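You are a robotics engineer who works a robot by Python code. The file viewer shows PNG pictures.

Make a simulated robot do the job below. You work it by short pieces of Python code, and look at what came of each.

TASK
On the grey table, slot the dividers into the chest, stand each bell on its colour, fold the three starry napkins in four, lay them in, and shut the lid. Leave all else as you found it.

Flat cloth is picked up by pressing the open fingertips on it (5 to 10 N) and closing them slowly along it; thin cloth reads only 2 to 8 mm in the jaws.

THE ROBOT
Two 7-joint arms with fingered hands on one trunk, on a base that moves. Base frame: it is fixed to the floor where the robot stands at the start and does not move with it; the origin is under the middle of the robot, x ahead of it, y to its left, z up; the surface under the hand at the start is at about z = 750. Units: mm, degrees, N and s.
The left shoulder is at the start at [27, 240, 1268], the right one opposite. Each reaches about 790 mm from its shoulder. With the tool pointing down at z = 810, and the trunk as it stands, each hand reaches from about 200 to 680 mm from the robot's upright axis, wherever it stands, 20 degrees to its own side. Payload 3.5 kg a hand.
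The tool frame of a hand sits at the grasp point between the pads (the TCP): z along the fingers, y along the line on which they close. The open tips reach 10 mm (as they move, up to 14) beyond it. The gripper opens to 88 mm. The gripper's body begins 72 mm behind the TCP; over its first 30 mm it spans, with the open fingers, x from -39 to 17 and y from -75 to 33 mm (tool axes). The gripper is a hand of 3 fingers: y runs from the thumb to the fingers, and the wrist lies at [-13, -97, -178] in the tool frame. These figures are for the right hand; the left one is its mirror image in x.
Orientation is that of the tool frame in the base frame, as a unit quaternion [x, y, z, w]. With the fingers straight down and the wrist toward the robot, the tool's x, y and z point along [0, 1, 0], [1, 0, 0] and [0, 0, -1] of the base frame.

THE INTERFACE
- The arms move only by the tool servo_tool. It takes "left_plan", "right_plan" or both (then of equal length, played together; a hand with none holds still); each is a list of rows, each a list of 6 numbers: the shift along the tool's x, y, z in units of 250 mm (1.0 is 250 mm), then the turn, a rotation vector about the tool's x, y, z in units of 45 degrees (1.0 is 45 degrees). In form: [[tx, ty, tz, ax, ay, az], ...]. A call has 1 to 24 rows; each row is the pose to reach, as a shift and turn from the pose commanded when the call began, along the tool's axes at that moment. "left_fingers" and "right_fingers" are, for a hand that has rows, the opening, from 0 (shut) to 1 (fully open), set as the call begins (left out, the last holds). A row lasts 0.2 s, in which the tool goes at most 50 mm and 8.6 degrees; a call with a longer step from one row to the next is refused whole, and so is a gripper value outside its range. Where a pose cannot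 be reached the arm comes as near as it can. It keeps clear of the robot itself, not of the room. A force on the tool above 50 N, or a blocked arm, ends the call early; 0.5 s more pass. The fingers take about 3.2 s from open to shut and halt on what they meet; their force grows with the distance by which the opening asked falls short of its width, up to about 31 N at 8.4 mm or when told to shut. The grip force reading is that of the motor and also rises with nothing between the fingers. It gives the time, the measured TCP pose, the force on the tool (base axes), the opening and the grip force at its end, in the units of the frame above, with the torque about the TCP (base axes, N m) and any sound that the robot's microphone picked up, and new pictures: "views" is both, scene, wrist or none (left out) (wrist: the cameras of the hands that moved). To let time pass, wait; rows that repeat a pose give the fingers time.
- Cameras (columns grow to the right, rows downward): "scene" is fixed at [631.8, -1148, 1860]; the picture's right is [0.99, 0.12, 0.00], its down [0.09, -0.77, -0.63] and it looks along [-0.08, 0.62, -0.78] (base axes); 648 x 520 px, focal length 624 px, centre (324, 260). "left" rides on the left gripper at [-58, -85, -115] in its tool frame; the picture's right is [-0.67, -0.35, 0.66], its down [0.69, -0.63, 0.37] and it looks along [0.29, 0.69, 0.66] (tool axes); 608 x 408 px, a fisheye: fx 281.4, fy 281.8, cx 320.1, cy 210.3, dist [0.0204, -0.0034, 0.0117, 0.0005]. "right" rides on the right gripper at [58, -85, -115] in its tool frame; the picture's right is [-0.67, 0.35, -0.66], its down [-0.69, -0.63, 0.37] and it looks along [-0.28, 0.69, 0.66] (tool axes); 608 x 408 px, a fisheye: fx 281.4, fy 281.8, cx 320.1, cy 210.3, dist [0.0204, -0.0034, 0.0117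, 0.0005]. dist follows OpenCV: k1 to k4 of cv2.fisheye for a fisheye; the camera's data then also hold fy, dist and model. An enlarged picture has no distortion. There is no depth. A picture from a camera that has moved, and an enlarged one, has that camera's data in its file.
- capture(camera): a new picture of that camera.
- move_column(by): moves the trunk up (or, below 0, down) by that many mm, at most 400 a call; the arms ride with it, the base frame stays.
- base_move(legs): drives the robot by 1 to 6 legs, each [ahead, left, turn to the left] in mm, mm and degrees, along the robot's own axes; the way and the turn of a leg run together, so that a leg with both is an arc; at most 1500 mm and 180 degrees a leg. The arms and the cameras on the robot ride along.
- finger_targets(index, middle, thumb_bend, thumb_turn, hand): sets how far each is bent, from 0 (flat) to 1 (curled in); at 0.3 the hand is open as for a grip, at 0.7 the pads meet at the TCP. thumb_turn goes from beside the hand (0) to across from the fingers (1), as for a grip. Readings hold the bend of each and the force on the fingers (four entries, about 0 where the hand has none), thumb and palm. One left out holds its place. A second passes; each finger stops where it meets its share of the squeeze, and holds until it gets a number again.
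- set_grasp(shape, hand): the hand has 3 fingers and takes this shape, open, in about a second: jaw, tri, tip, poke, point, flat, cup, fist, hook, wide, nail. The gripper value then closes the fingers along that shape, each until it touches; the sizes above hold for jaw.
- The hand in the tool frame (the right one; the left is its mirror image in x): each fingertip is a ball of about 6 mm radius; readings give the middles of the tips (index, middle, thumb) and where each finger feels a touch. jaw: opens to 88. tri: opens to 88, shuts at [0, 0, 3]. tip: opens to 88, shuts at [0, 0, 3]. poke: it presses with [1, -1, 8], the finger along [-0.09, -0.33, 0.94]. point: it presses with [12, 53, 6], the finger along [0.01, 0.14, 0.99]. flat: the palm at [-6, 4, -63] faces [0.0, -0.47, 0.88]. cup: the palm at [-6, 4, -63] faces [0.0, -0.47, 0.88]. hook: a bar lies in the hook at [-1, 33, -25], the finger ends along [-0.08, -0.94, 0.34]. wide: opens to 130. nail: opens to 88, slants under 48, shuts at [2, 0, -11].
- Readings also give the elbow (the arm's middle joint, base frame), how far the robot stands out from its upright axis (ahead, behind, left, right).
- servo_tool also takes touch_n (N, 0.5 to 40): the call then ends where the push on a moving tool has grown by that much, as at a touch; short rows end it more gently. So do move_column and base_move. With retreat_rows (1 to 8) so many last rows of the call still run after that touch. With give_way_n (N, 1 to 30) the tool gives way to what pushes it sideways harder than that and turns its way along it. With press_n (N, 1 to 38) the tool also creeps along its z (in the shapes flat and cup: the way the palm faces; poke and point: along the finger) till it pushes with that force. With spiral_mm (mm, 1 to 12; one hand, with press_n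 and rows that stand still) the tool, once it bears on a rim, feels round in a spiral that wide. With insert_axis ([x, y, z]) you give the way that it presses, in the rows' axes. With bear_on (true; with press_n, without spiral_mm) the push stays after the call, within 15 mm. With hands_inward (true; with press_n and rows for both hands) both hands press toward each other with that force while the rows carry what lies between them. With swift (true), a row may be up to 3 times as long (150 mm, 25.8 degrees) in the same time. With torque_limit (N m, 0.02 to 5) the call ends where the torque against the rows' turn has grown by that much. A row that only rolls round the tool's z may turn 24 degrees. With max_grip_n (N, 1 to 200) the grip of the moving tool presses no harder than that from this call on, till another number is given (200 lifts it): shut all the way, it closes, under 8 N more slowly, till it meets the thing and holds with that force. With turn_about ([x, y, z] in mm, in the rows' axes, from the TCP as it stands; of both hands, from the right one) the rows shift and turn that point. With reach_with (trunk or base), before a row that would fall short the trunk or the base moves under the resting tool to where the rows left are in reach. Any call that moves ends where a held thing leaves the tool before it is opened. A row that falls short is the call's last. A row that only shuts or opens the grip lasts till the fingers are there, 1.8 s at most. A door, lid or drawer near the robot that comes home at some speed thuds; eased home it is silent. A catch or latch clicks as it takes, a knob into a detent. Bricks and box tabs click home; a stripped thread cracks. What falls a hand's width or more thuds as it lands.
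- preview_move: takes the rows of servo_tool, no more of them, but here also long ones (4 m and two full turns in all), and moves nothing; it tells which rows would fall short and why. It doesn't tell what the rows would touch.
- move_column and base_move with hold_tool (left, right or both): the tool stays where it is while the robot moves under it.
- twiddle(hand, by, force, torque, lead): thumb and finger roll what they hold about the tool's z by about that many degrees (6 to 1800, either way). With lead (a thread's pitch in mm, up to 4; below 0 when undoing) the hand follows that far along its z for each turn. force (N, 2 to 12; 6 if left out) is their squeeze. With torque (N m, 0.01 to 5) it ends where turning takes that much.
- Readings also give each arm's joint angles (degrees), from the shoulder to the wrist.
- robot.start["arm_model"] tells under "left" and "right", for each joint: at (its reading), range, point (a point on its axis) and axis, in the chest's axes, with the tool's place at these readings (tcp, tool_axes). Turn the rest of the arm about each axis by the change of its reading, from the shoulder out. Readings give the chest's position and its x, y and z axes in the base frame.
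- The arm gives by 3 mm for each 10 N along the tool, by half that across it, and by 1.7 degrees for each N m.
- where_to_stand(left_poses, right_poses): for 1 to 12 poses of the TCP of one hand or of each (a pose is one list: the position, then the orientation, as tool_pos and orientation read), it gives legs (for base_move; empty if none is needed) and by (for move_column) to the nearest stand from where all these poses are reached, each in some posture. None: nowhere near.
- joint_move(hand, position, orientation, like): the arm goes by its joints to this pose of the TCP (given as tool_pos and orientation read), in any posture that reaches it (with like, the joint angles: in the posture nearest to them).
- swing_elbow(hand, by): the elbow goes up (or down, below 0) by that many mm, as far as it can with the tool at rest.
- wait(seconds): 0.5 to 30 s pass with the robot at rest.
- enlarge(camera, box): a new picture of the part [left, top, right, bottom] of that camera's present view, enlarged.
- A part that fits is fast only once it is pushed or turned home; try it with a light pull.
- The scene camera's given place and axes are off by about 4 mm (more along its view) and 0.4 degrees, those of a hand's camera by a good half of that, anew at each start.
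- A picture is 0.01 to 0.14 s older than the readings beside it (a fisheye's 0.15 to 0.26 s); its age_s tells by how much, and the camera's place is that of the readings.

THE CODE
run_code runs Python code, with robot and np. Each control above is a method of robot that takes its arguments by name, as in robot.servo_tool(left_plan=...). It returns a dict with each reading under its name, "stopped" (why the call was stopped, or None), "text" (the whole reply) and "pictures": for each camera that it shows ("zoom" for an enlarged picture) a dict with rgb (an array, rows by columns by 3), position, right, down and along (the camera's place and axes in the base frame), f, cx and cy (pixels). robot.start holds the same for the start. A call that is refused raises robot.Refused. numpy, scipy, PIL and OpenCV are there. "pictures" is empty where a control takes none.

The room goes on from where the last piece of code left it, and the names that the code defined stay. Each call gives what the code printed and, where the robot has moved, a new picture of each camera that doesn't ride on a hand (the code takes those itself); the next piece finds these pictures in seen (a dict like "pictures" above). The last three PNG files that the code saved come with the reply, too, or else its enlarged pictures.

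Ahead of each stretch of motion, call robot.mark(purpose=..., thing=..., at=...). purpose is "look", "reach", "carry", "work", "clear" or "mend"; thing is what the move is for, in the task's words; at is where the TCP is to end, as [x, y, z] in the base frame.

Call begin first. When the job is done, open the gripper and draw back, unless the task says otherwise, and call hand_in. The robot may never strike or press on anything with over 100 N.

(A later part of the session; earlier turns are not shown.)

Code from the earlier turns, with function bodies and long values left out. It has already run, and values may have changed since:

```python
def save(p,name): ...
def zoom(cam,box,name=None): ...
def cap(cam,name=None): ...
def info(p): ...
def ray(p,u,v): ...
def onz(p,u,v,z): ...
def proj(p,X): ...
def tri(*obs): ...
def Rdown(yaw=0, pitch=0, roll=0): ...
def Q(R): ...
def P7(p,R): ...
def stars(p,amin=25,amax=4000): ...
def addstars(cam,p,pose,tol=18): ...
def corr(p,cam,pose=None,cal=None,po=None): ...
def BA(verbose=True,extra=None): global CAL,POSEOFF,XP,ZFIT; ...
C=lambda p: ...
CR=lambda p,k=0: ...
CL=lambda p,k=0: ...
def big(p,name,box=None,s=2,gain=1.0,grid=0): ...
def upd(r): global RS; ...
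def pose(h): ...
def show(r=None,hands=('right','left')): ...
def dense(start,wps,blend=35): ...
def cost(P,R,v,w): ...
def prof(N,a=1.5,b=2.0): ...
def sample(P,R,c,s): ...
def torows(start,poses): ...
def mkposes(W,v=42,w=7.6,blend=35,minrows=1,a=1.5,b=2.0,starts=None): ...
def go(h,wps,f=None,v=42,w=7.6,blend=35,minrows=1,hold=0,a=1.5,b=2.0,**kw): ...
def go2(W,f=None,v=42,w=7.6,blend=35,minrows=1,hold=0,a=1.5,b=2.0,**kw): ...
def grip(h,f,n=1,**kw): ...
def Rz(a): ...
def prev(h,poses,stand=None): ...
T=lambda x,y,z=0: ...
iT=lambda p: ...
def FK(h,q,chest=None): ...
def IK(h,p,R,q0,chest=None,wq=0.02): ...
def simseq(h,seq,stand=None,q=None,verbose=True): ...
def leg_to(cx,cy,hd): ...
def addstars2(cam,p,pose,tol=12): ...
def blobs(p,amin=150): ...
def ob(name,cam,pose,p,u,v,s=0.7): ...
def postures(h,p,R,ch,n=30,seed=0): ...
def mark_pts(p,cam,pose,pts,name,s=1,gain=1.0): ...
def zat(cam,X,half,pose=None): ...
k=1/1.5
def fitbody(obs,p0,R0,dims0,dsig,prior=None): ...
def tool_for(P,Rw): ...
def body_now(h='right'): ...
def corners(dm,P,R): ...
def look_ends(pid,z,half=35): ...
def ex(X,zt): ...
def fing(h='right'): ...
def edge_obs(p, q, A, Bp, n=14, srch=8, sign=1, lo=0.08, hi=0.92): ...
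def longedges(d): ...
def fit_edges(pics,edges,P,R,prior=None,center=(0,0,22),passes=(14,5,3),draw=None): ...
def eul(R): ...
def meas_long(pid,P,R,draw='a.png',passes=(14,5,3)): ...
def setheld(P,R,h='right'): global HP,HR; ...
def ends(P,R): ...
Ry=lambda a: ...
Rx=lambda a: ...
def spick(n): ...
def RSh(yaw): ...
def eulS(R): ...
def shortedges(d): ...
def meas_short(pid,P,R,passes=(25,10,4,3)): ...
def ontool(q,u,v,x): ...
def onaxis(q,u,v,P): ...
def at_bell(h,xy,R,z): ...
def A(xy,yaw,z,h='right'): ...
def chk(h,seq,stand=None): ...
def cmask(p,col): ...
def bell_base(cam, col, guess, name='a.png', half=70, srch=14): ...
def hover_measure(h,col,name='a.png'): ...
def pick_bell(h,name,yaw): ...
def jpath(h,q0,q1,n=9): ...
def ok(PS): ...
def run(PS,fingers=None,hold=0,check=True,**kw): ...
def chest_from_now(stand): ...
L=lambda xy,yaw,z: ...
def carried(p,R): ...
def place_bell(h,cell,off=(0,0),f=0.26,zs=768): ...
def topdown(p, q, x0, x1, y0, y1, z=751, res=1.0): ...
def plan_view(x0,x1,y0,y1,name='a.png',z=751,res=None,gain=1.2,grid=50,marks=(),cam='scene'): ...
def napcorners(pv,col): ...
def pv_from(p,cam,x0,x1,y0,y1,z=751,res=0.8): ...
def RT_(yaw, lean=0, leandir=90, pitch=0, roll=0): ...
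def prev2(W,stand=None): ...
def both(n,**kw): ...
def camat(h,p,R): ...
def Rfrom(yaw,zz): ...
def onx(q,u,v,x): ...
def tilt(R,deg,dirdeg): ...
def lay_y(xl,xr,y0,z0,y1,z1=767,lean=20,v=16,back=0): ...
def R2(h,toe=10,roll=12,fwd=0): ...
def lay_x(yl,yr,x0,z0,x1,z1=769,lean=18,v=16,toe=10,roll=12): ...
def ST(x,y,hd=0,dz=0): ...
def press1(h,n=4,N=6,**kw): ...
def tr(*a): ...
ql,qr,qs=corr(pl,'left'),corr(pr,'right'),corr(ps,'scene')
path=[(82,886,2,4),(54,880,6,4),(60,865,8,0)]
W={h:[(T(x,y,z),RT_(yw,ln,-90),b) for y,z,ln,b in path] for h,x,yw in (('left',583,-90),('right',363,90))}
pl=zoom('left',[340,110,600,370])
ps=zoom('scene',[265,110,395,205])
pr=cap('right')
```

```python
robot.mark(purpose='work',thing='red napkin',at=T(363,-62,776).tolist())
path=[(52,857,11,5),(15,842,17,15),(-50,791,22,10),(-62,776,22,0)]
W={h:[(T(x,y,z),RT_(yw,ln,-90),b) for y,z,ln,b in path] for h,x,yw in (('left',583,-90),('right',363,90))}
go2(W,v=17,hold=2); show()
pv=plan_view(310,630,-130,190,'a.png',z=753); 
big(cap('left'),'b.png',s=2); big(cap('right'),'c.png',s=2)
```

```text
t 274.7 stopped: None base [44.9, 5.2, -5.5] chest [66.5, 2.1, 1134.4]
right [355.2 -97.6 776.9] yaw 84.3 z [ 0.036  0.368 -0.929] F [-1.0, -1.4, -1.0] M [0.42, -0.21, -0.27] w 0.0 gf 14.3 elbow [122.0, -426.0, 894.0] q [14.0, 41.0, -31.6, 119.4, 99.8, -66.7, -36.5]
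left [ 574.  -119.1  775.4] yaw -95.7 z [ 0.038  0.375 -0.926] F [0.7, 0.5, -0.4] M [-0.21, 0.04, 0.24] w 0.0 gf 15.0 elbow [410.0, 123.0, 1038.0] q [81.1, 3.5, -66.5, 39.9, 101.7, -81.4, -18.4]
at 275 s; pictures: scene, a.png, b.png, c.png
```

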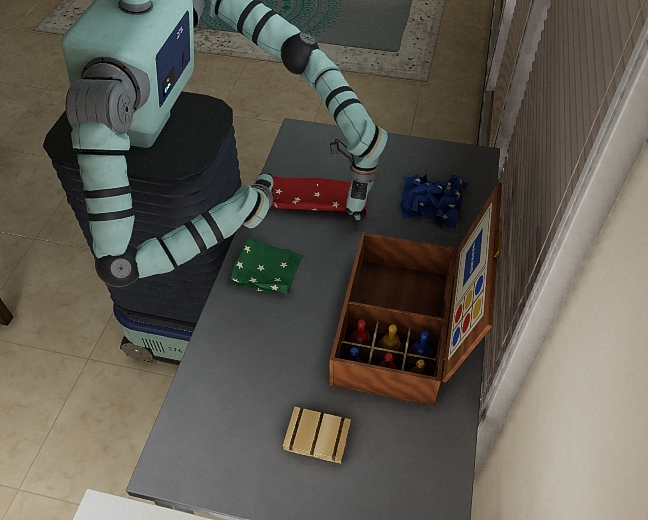

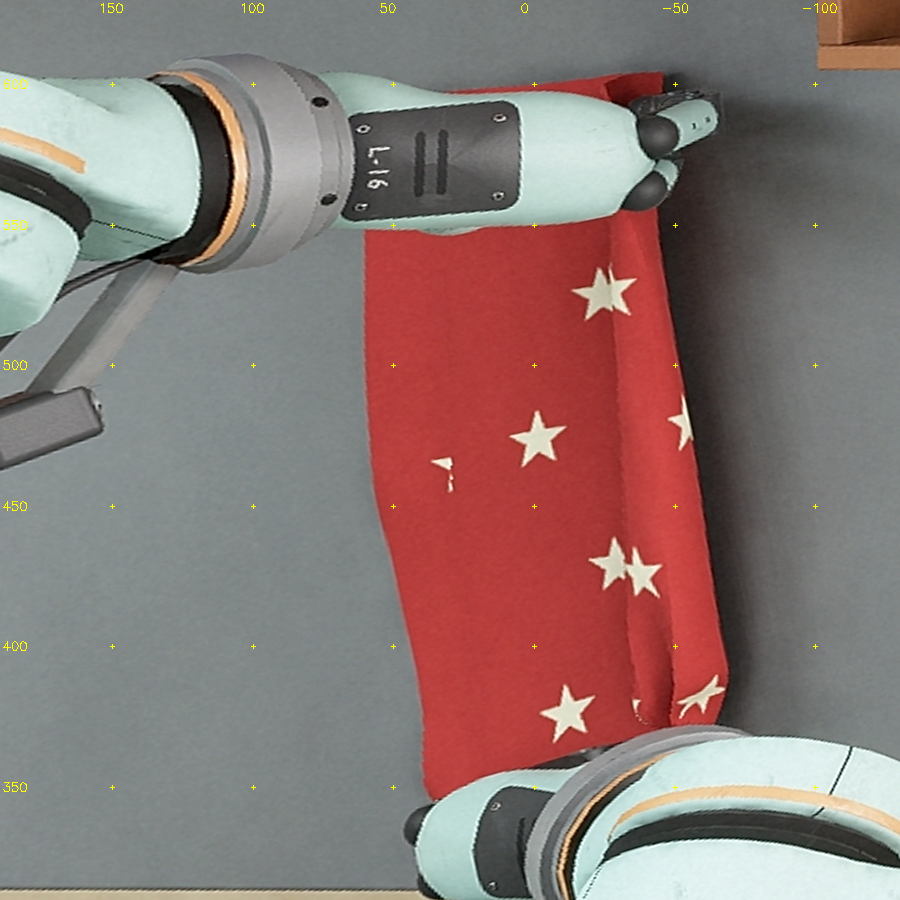

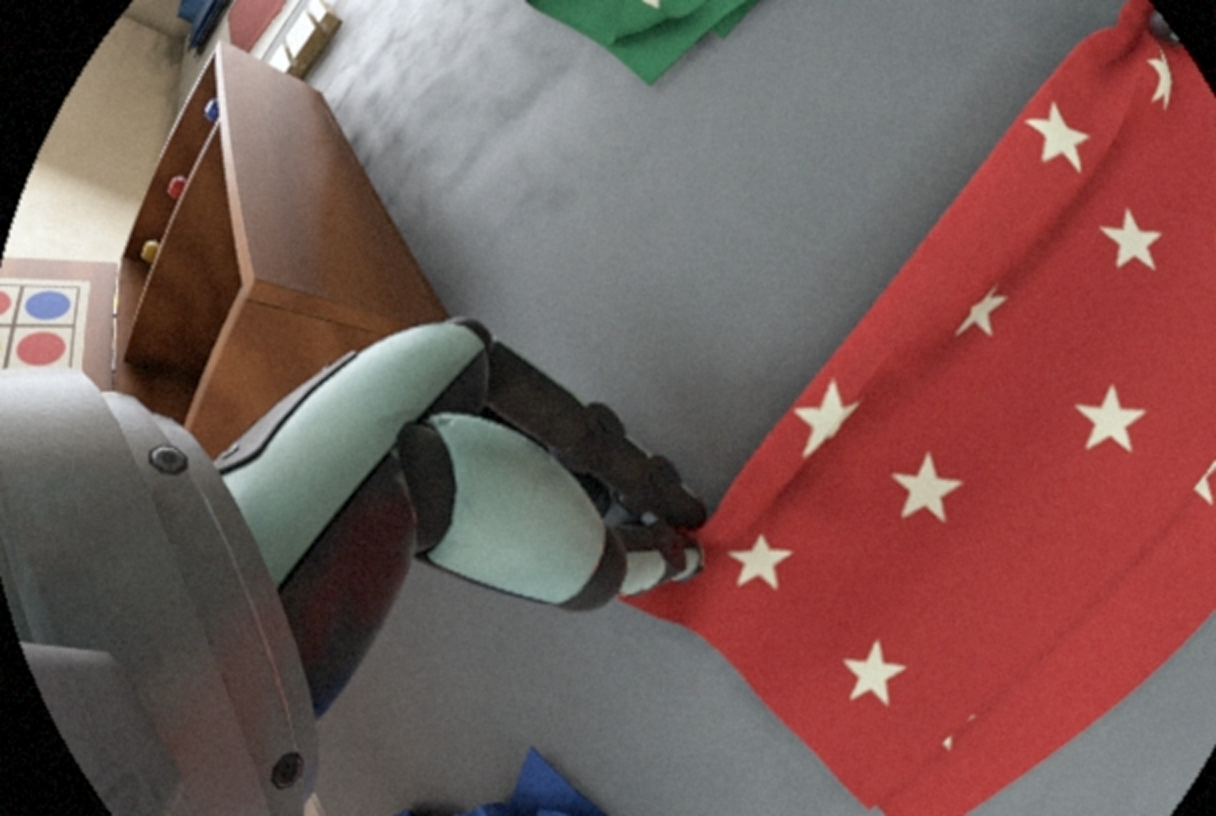

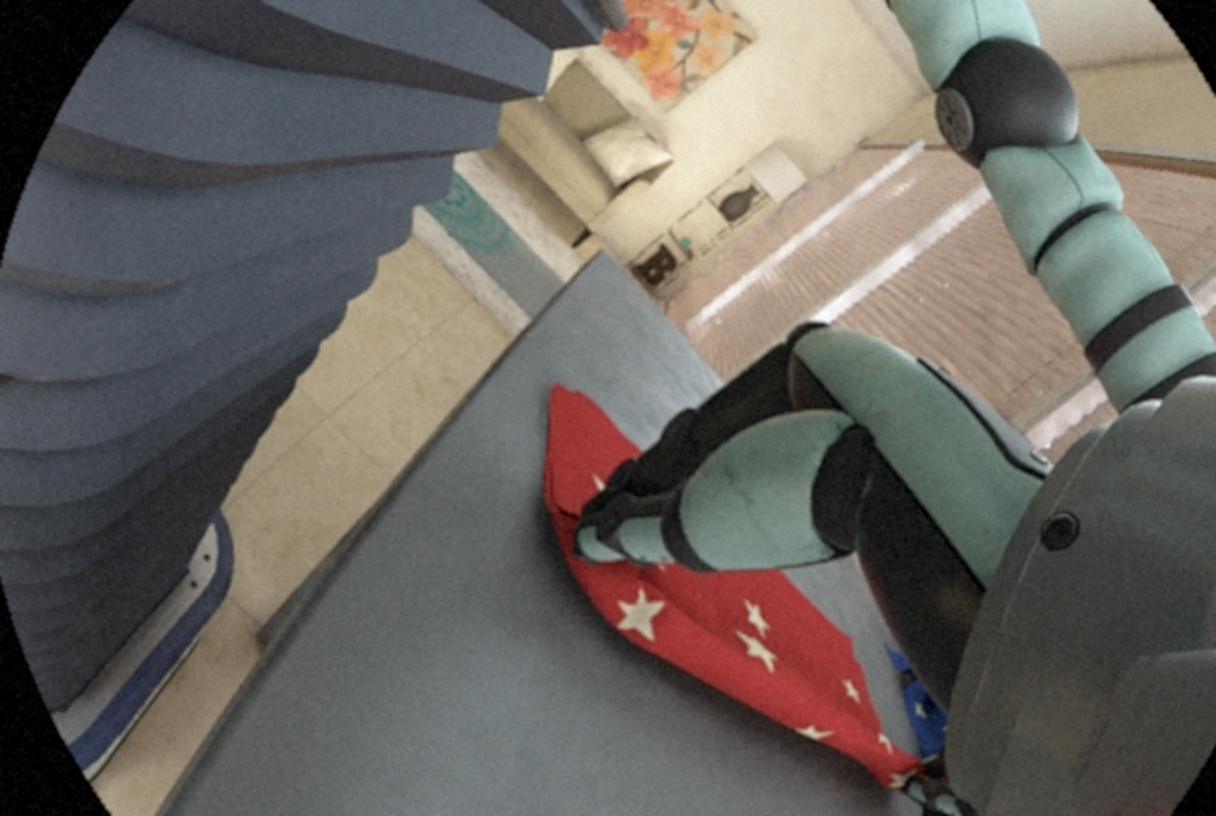

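```python
robot.mark(purpose='clear',thing='red napkin',at=T(363,-78,772).tolist())
go2({h:[(T(x,-79,772),RT_(yw,8,-90))] for h,x,yw in (('left',583,-90),('right',363,90))},f={'left':0.4,'right':0.4},minrows=6); 
robot.mark(purpose='reach',thing='red napkin',at=T(486,-50,815).tolist())
RL2=R2('left',12,15); RR2=R2('right',12,15)
W={'left':[(T(581,-72,803),RT_(-85,4,-90),15),(T(535,20,825),RT_(-45,8,90),30),(T(486,22,815),RL2)],
   'right':[(T(366,-78,803),RT_(85,6,-90),15),(T(420,-70,822),RT_(50,12,-90),30),(T(486,-50,815),RR2)]}
go2(W,f={'left':0.5,'right':0.5},hold=1); show()
pv=plan_view(310,630,-150,170,'a.png',z=753); 
big(cap('left'),'b.png',s=2); big(cap('right'),'c.png',s=2)
```

```text
t 279.8 stopped: None base [44.9, 5.2, -5.5] chest [66.3, 3.3, 1134.1]
right [478.6 -98.  815.2] yaw 5.8 z [ 0.025  0.257 -0.966] F [-0.5, -0.8, -1.1] M [0.17, -0.18, 0.05] w 43.2 gf 0.1 elbow [176.0, -327.0, 854.0] q [22.5, 19.4, -28.2, 122.3, 44.4, -96.9, 67.2]
left [486.2 -26.6 813.8] yaw -17.4 z [-0.025 -0.266 -0.964] F [-1.1, -0.8, 0.2] M [0.17, -0.24, 0.02] w 42.0 gf 0.0 elbow [338.0, 337.0, 927.0] q [43.7, 33.8, -54.1, 119.0, 44.1, -88.3, 95.4]
at 280 s; pictures: scene, a.png, b.png, c.png
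```

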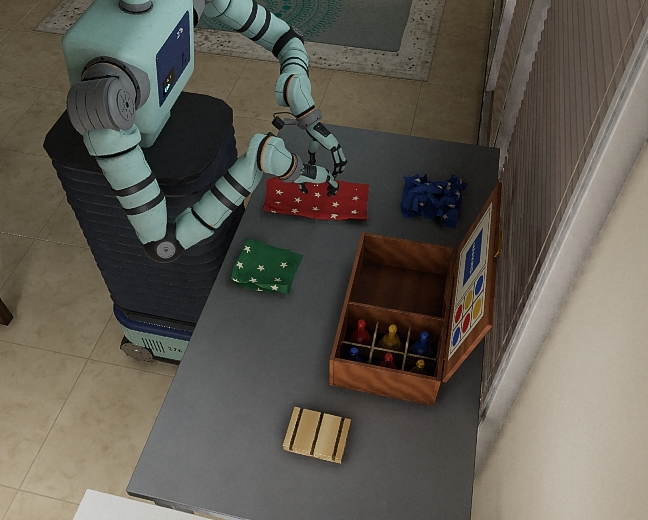

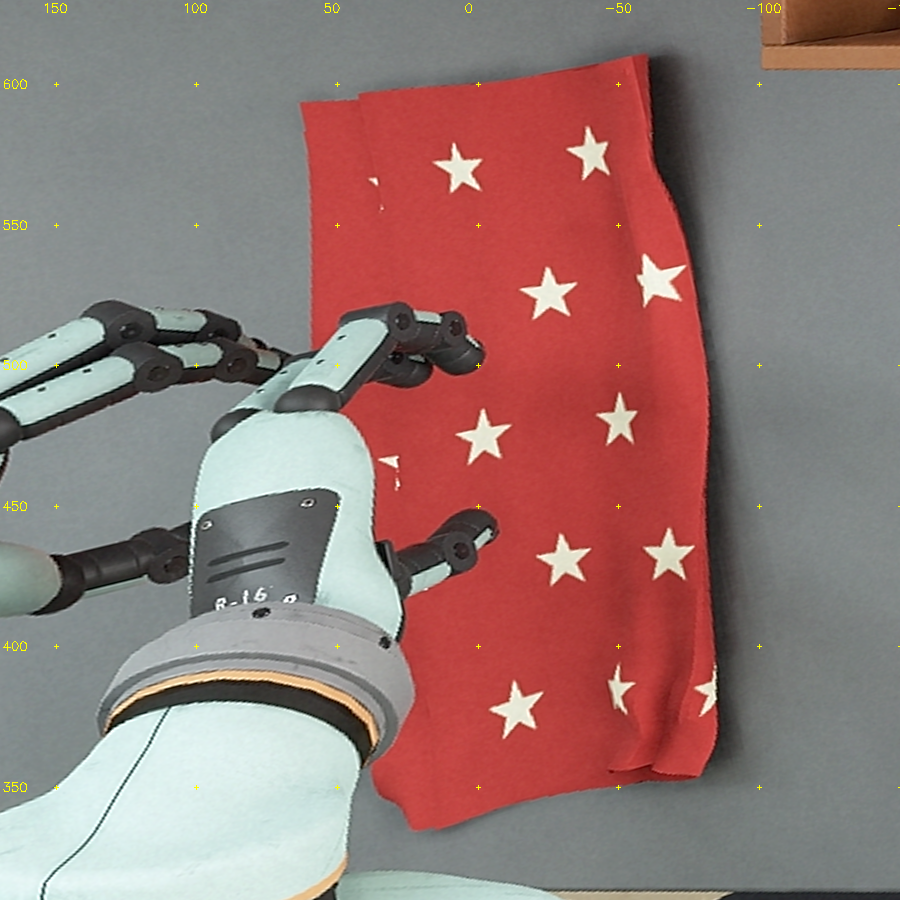

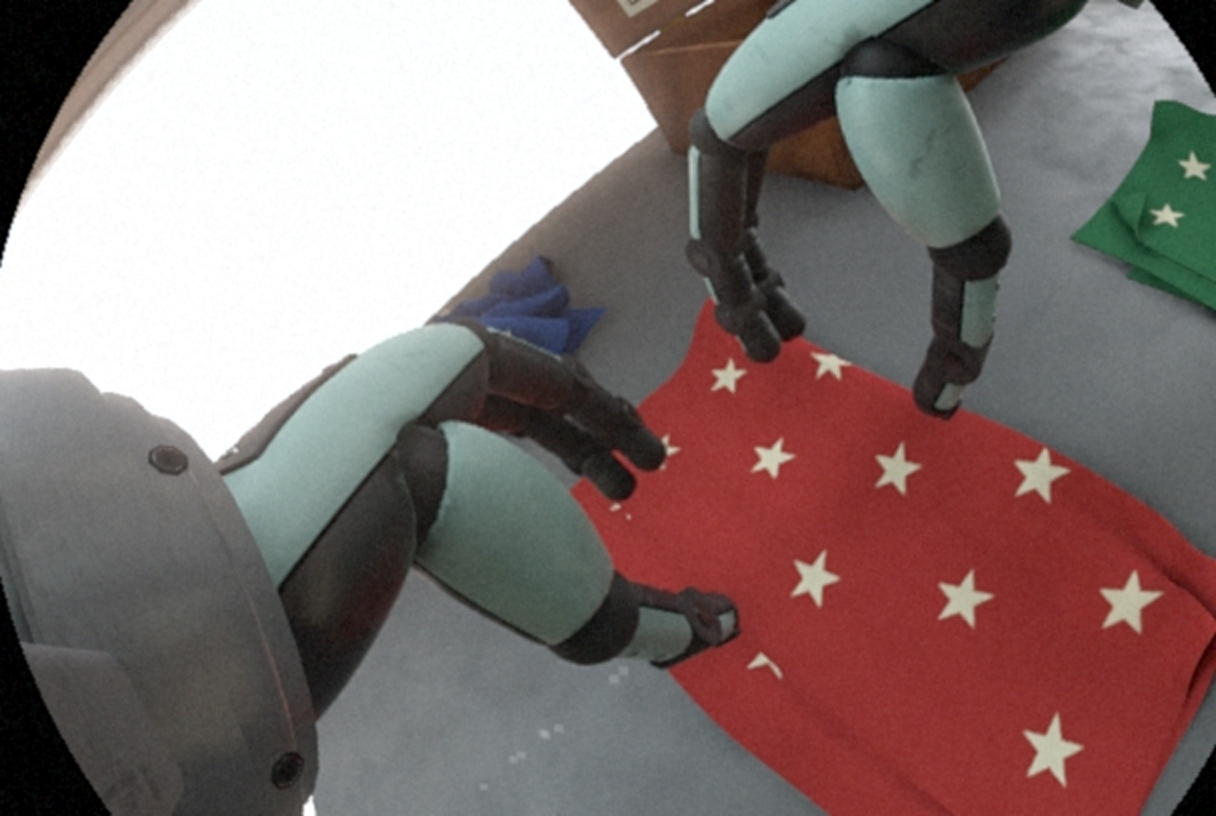

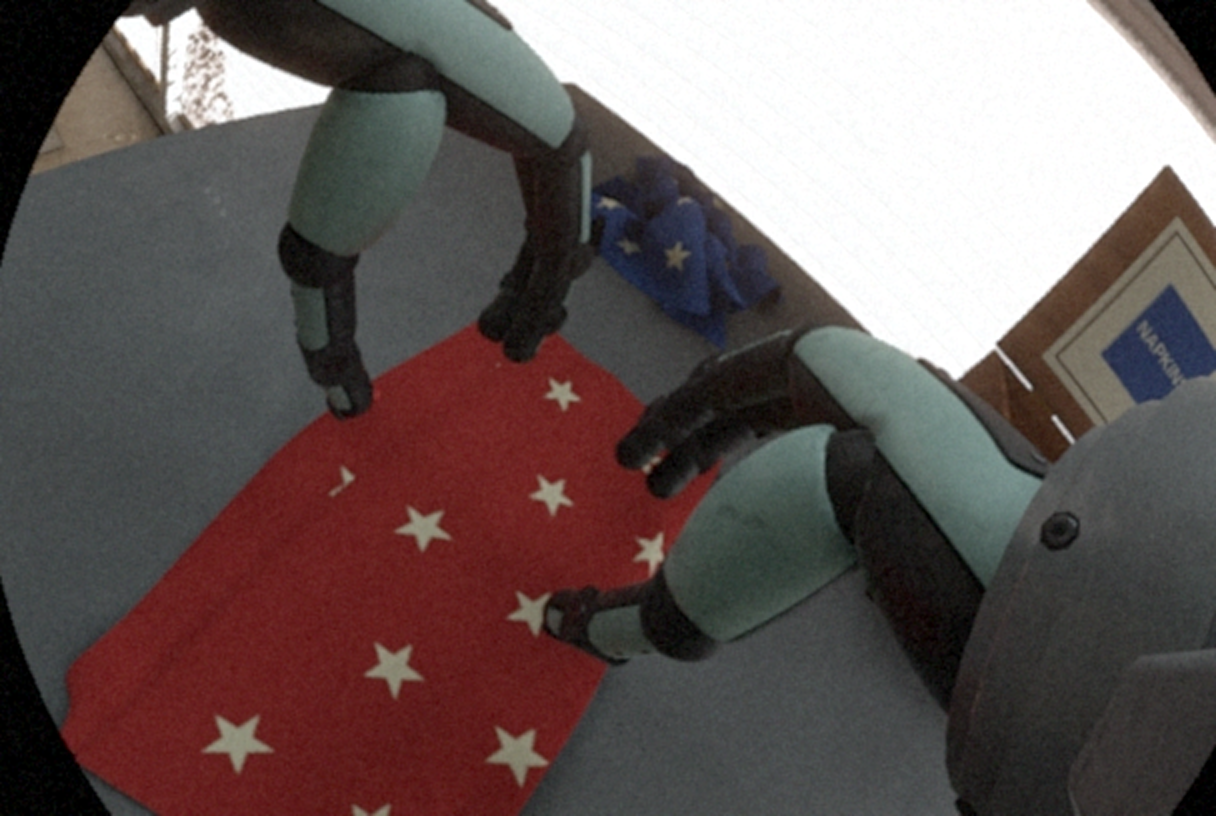

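```python
robot.mark(purpose='reach',thing='red napkin',at=T(491,-61,761).tolist())
RL2=Rz(5)@R2('left',11,13); RR2=Rz(5)@R2('right',11,13)
go2({'left':[(T(478,17,765),RL2)],'right':[(T(491,-61,766),RR2)]},v=25)
both(5,press_n=6.5); show()
print([iT(pose(h)[0]).round(1) for h in ('left','right')])
pv=plan_view(380,580,-110,90,'a.png',z=753,grid=25); 
```

```text
t 282.1 stopped: None base [44.9, 5.2, -5.5] chest [64.5, 3.5, 1134.2]
right [ 481.9 -109.   761.7] yaw 9.9 z [ 0.005  0.229 -0.973] F [-1.6, -1.1, 7.6] M [0.03, -0.14, -0.12] w 43.8 gf 0.1 elbow [163.0, -344.0, 856.0] q [20.6, 23.0, -30.7, 114.4, 41.0, -82.3, 57.0]
left [476.9 -32.4 761.7] yaw -11.9 z [-0.007 -0.223 -0.975] F [-1.2, 1.7, 6.3] M [-0.07, -0.02, 0.04] w 43.8 gf 0.1 elbow [319.0, 318.0, 902.0] q [40.1, 28.5, -58.5, 112.6, 34.6, -89.4, 100.6]
[array([477.7,  15.5, 761.7]), array([490.4, -60.2, 761.7])]
at 282 s; pictures: scene, a.png
```

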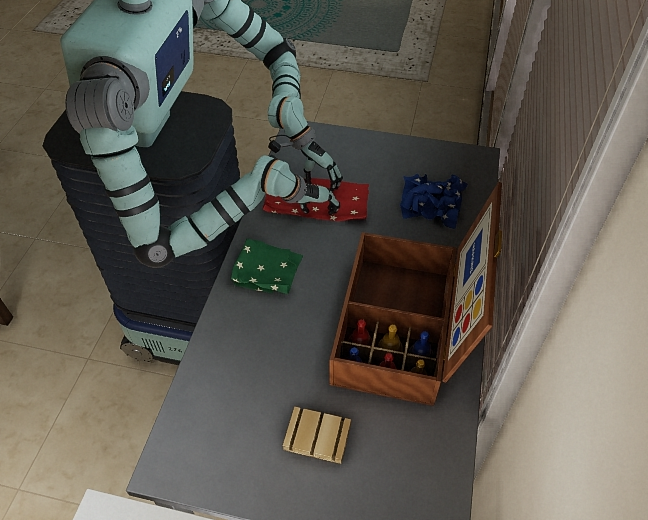

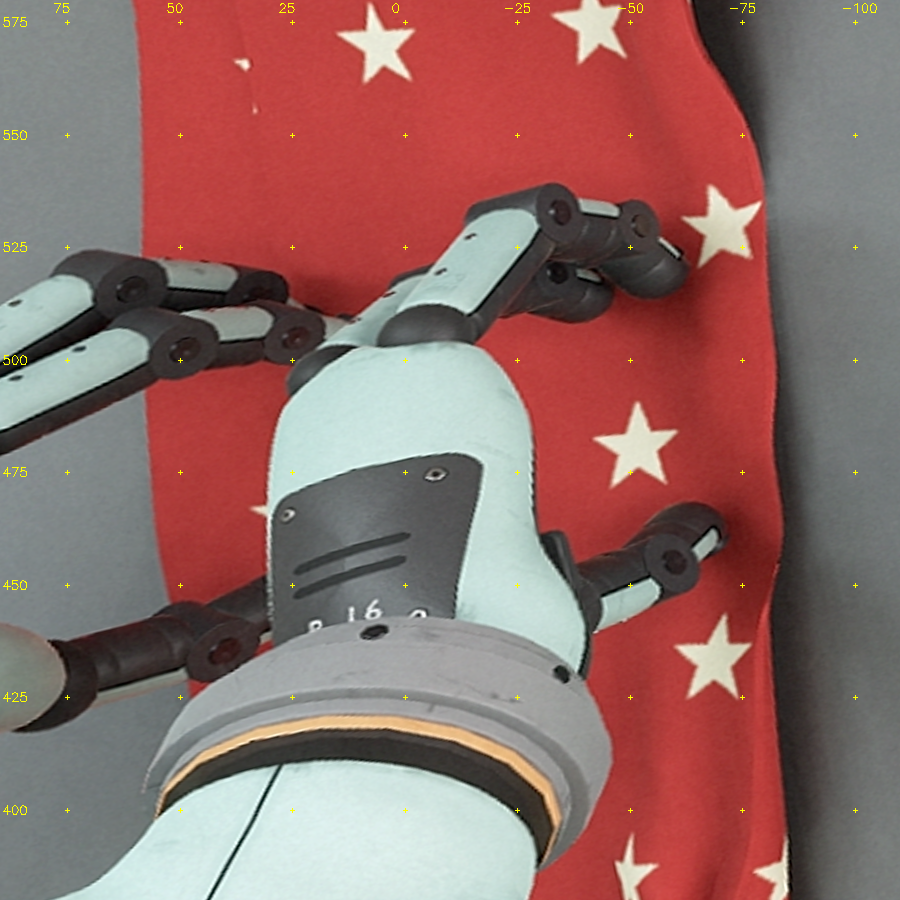

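```python
robot.mark(purpose='work',thing='red napkin',at=T(491,-61,761).tolist())
both(8,press_n=6.5,left_fingers=0,right_fingers=0,max_grip_n=14); show(); fing('left'); fing('right')
pv=plan_view(340,620,-150,130,'a.png',z=753,grid=50); 
big(cap('left'),'b.png',s=2); big(cap('right'),'c.png',s=2,gain=1.4)
```

```text
t 285.9 stopped: None base [44.9, 5.2, -5.5] chest [64.1, 3.8, 1134.1]
right [ 481.8 -106.7  761.4] yaw 10.1 z [ 0.007  0.232 -0.973] F [-3.7, 2.4, 7.3] M [0.31, -0.31, 0.03] w 0.4 gf 13.7 elbow [163.0, -343.0, 855.0] q [20.5, 22.8, -30.8, 114.3, 40.7, -81.9, 56.9]
left [476.5 -33.4 761.7] yaw -11.8 z [-0.004 -0.226 -0.974] F [-0.6, -2.6, 7.5] M [-0.08, -0.17, 0.06] w 0.0 gf 14.0 elbow [319.0, 317.0, 901.0] q [39.9, 28.4, -58.4, 112.6, 34.2, -89.2, 100.6]
285.9 [[-5.9, 0.4, 3.3], [9.1, 4.7, 2.0], [0.3, -9.6, 2.5]] [0.0, 0.1, 0.0, 0.1, 0.0, 0.0] [None, [7.6, 45.8, 9.7], None] 14.0
285.9 [[5.0, 2.6, 4.0], [-8.6, 5.6, 1.8], [-1.1, -7.9, 1.7]] [0.1, 0.1, 0.0, 0.0, 0.0, 0.0] [[2.7, 6.8, 2.5], [-7.2, 5.3, 2.4], [-2.0, -4.0, 3.1]] 13.7
at 286 s; pictures: scene, a.png, b.png, c.png
```

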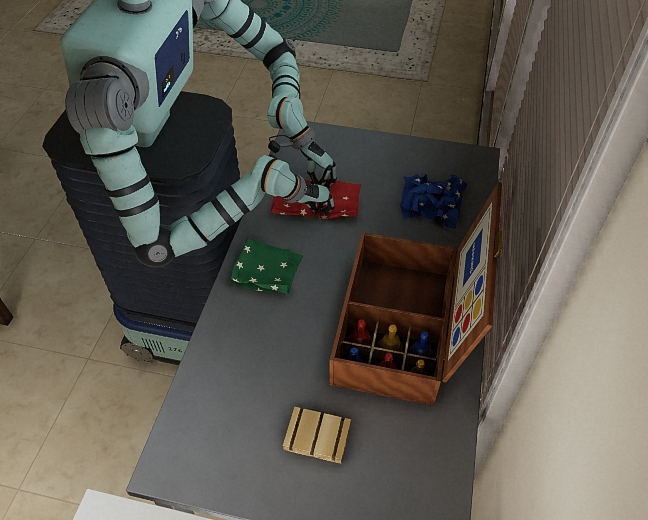

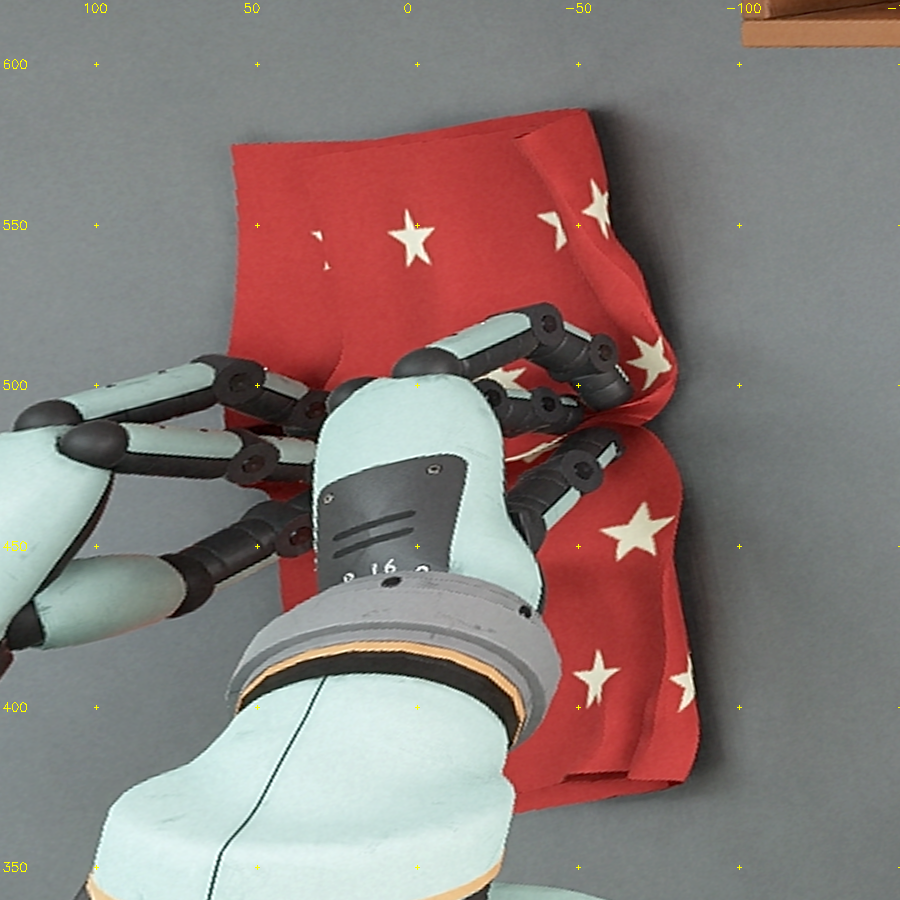

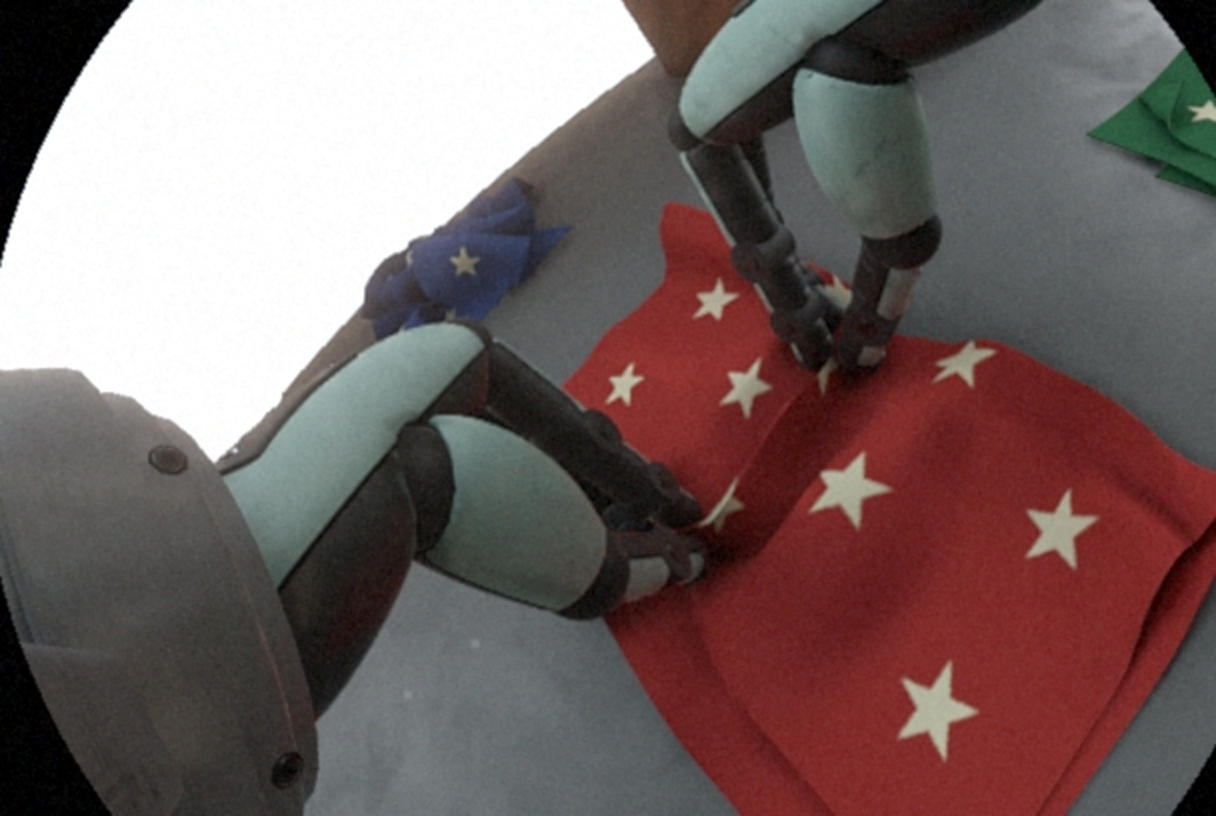

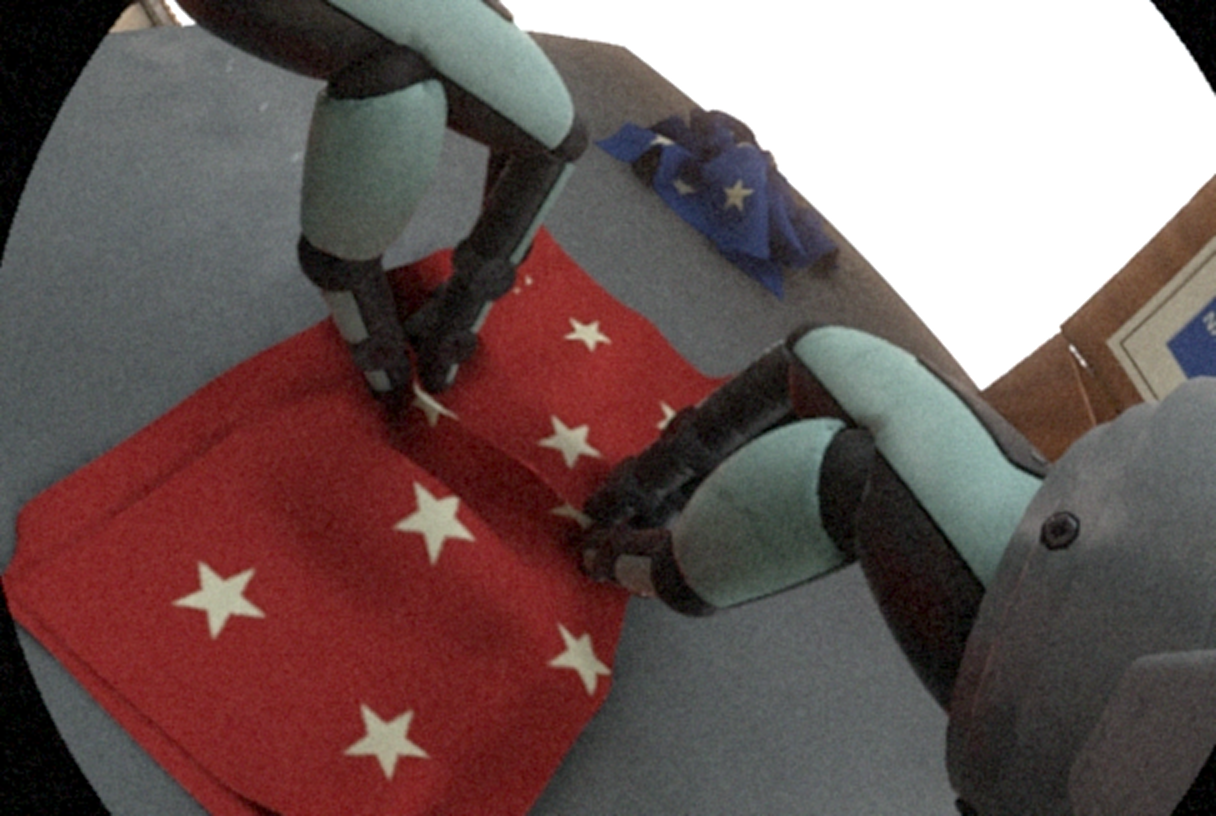

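```python
robot.mark(purpose='work',thing='red napkin',at=T(535,-135,897).tolist())
go2({'left':[(T(478,13,880),RL2,40),(T(535,-62,898),R2('left',11,14))],'right':[(T(490,-59,880),RR2,40),(T(535,-135,898),R2('right',11,14))]},v=26,hold=2); show()
pl=cap('left'); pr=cap('right'); ps=zoom('scene',[270,125,390,245])
big(pl,'a.png',s=2,grid=50,gain=1.2); big(pr,'b.png',s=2,grid=50,gain=1.5); big(ps,'c.png',s=1.5,grid=50)
```

```text
t 288.4 stopped: None base [44.9, 5.2, -5.5] chest [66.8, 2.5, 1134.0]
right [ 519.2 -189.5  895.4] yaw 5.0 z [ 0.02   0.237 -0.971] F [-1.9, 1.2, -1.2] M [0.06, -0.41, -0.13] w 0.0 gf 14.0 elbow [222.0, -377.0, 895.0] q [31.8, 29.2, -12.4, 122.2, 68.9, -109.2, 68.3]
left [ 527.  -115.6  895.1] yaw -16.1 z [-0.023 -0.238 -0.971] F [-1.3, -1.8, -0.6] M [-0.05, 0.02, 0.13] w 0.0 gf 14.3 elbow [386.0, 227.0, 953.1] q [58.5, 16.2, -47.1, 104.7, 55.3, -105.5, 98.5]
at 289 s; pictures: scene, a.png, b.png, c.png
```

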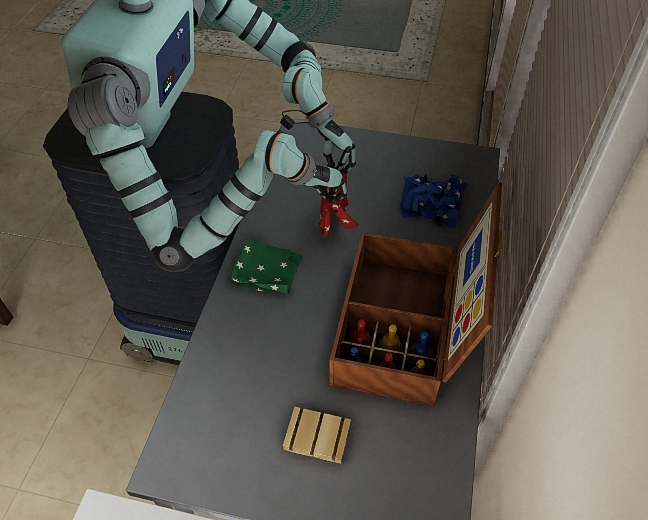

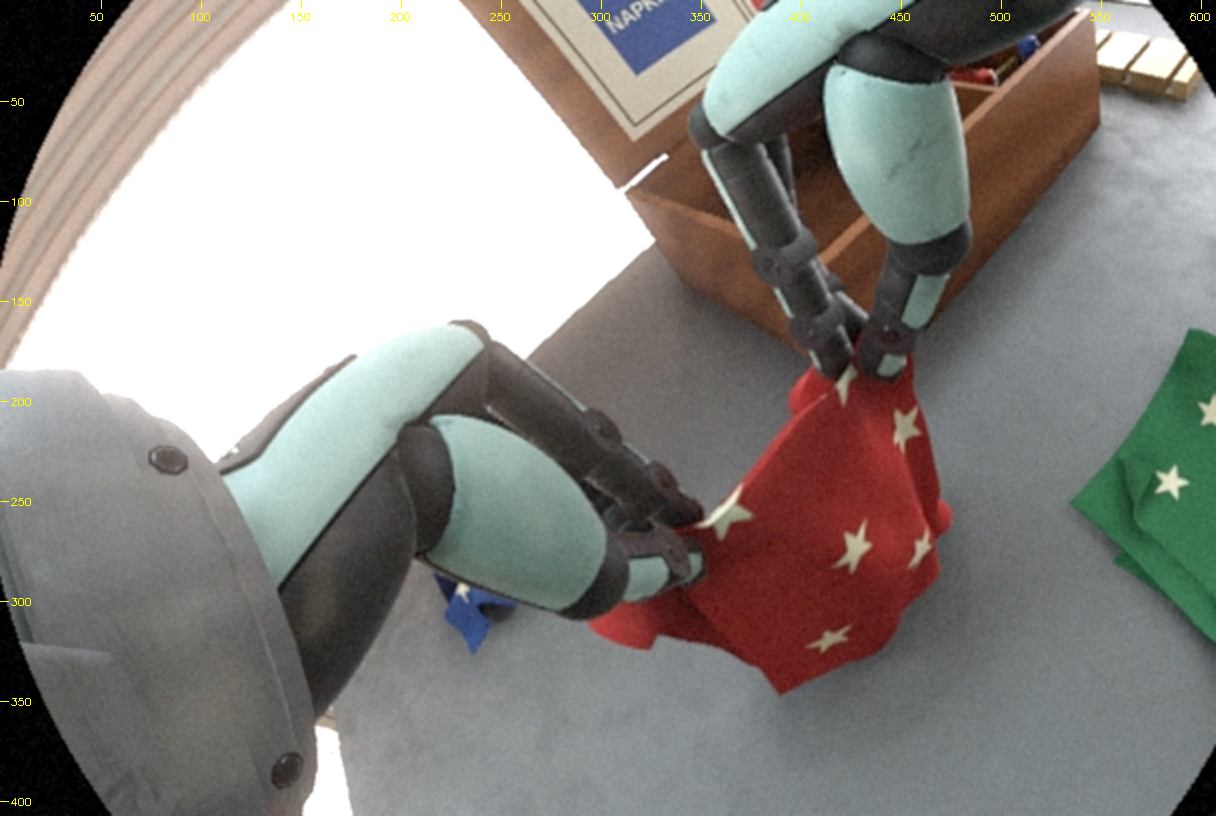

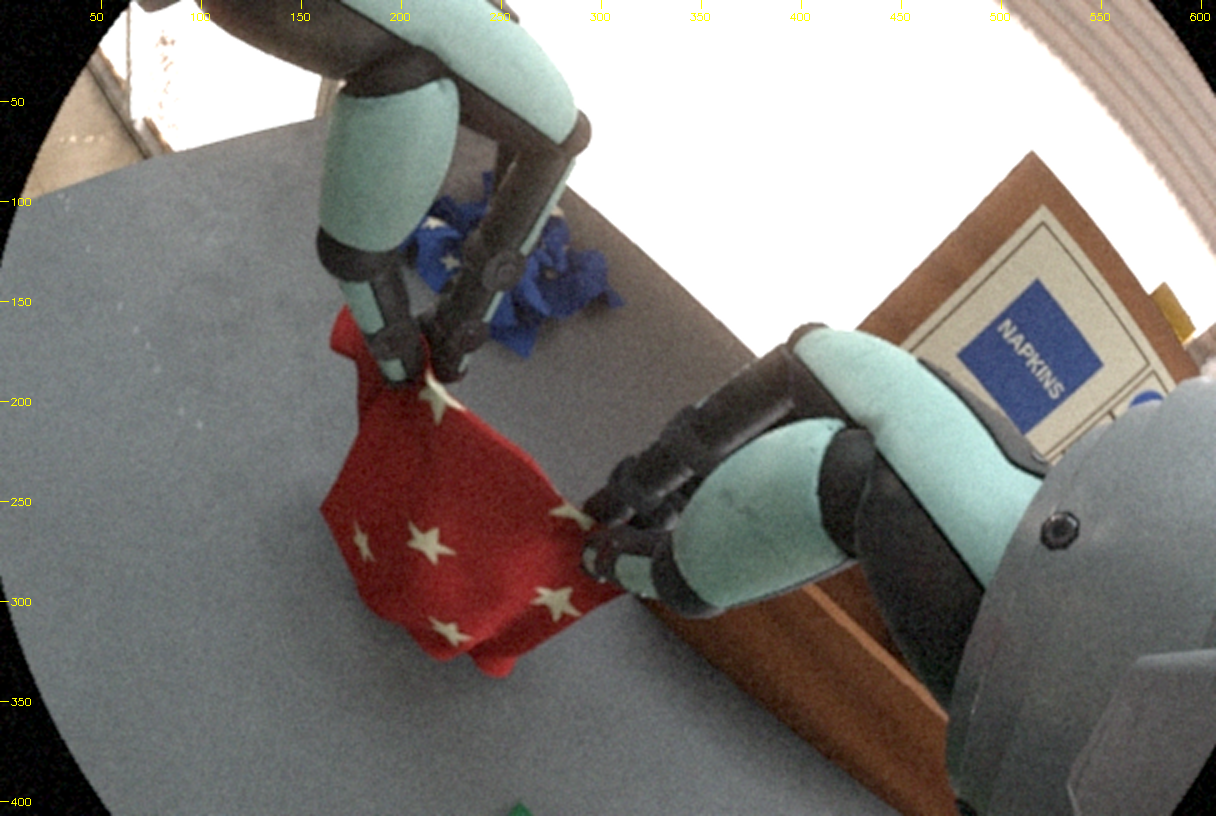

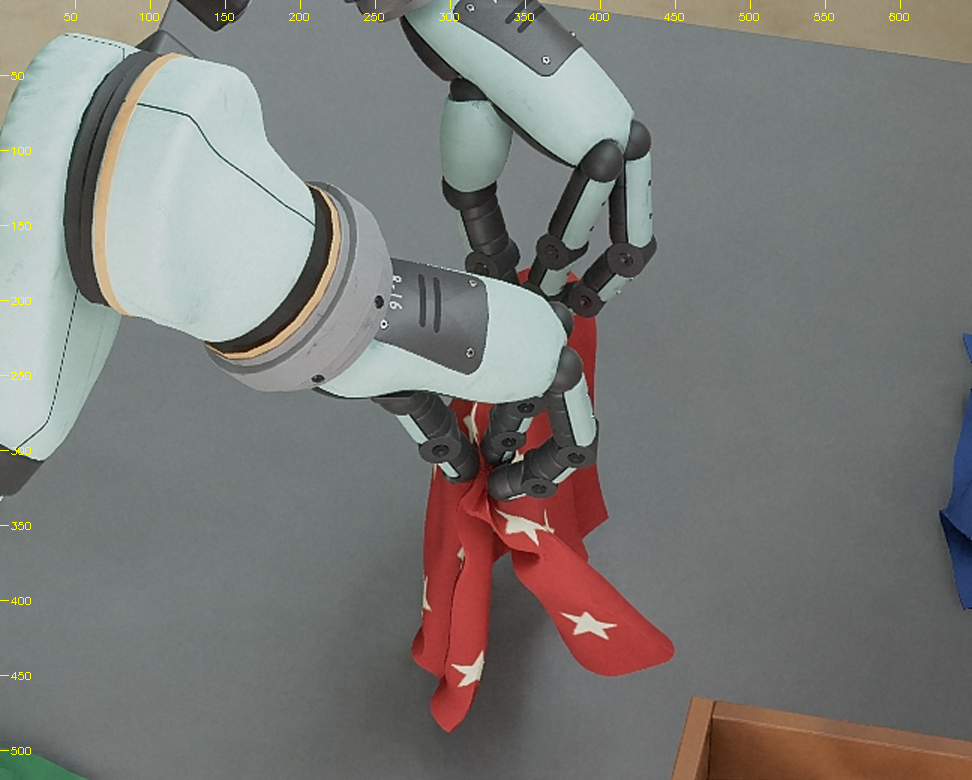

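```python
ql,qr,qs=corr(pl,'left'),corr(pr,'right'),corr(ps,'scene')
print('near L corner',tr((ql,782/2,693/2),(qr,321/2,509/2)))
print('near R corner',tr((ql,948/2,522/2),(qr,503/2,674/2),(qs,448*k,728*k)))
print('near mid',tr((ql,937/2,580/2),(qr,443/2,658/2),(qs,422*k,660*k)))
print('star r1 228',tr((ql,828/2,638/2),(qr,362/2,543/2)),'r1 179',tr((ql,922/2,550/2),(qr,448/2,632/2)),'r2 204',tr((ql,853/2,547/2),(qr,428/2,542/2)))
for z in (760,775,790,805): print(z,'far R',iT(onz(qs,672*k,655*k,z)).round(),'far L',iT(onz(qs,607*k,517*k,z)).round())
```

```text
near L corner (array([517., -43., 778.]), [1.0, 1.0])
near R corner (array([ 525., -150.,  769.]), [1.9, 2.2, 1.1])
near mid (array([ 509., -125.,  774.]), [2.3, 2.3, 1.5])
star r1 228 (array([511., -74., 807.]), [1.3, 1.3]) r1 179 (array([ 509., -121.,  810.]), [0.8, 0.8]) r2 204 (array([510., -98., 857.]), [0.9, 0.9])
760 far R [596. -89. 760.] far L [559. -25. 760.]
775 far R [ 598. -102.  775.] far L [561. -40. 775.]
790 far R [ 600. -116.  790.] far L [564. -54. 790.]
805 far R [ 602. -129.  805.] far L [566. -68. 805.]
at 289 s; pictures: none, as the robot has not moved
```

```python
robot.mark(purpose='work',thing='red napkin',at=T(378,-135,777).tolist())
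path=[(527,879,4,5),(492,868,10,10),(455,852,15,15),(415,820,20,15),(388,786,23,8),(378,777,24,0)]
W={h:[(T(x,y,z),R2(h,11,14,ln),b) for x,z,ln,b in path] for h,y in (('left',-62),('right',-135))}
go2(W,v=17,hold=2); show()
pv=plan_view(330,570,-210,30,'a.png',z=753,grid=25); 
big(cap('left'),'b.png',s=2,gain=1.2); big(cap('right'),'c.png',s=2,gain=1.4)
```

```text
t 292.3 stopped: None base [44.9, 5.2, -5.5] chest [64.7, 2.8, 1133.8]
right [ 362.9 -171.7  776.5] yaw 6.0 z [ 0.421  0.201 -0.885] F [-0.5, 0.5, -1.2] M [0.62, -0.11, 0.05] w 0.0 gf 14.1 elbow [-57.0, -350.0, 881.0] q [-20.0, 27.2, -25.8, 136.0, 2.3, -41.2, 40.7]
left [369.4 -98.4 777. ] yaw -17.8 z [ 0.367 -0.283 -0.886] F [-0.2, -2.7, 1.1] M [0.25, 0.05, 0.14] w 0.0 gf 13.9 elbow [287.0, 270.0, 869.0] q [36.8, 18.1, -83.5, 117.6, -1.9, -102.5, 117.7]
at 292 s; pictures: scene, a.png, b.png, c.png
```

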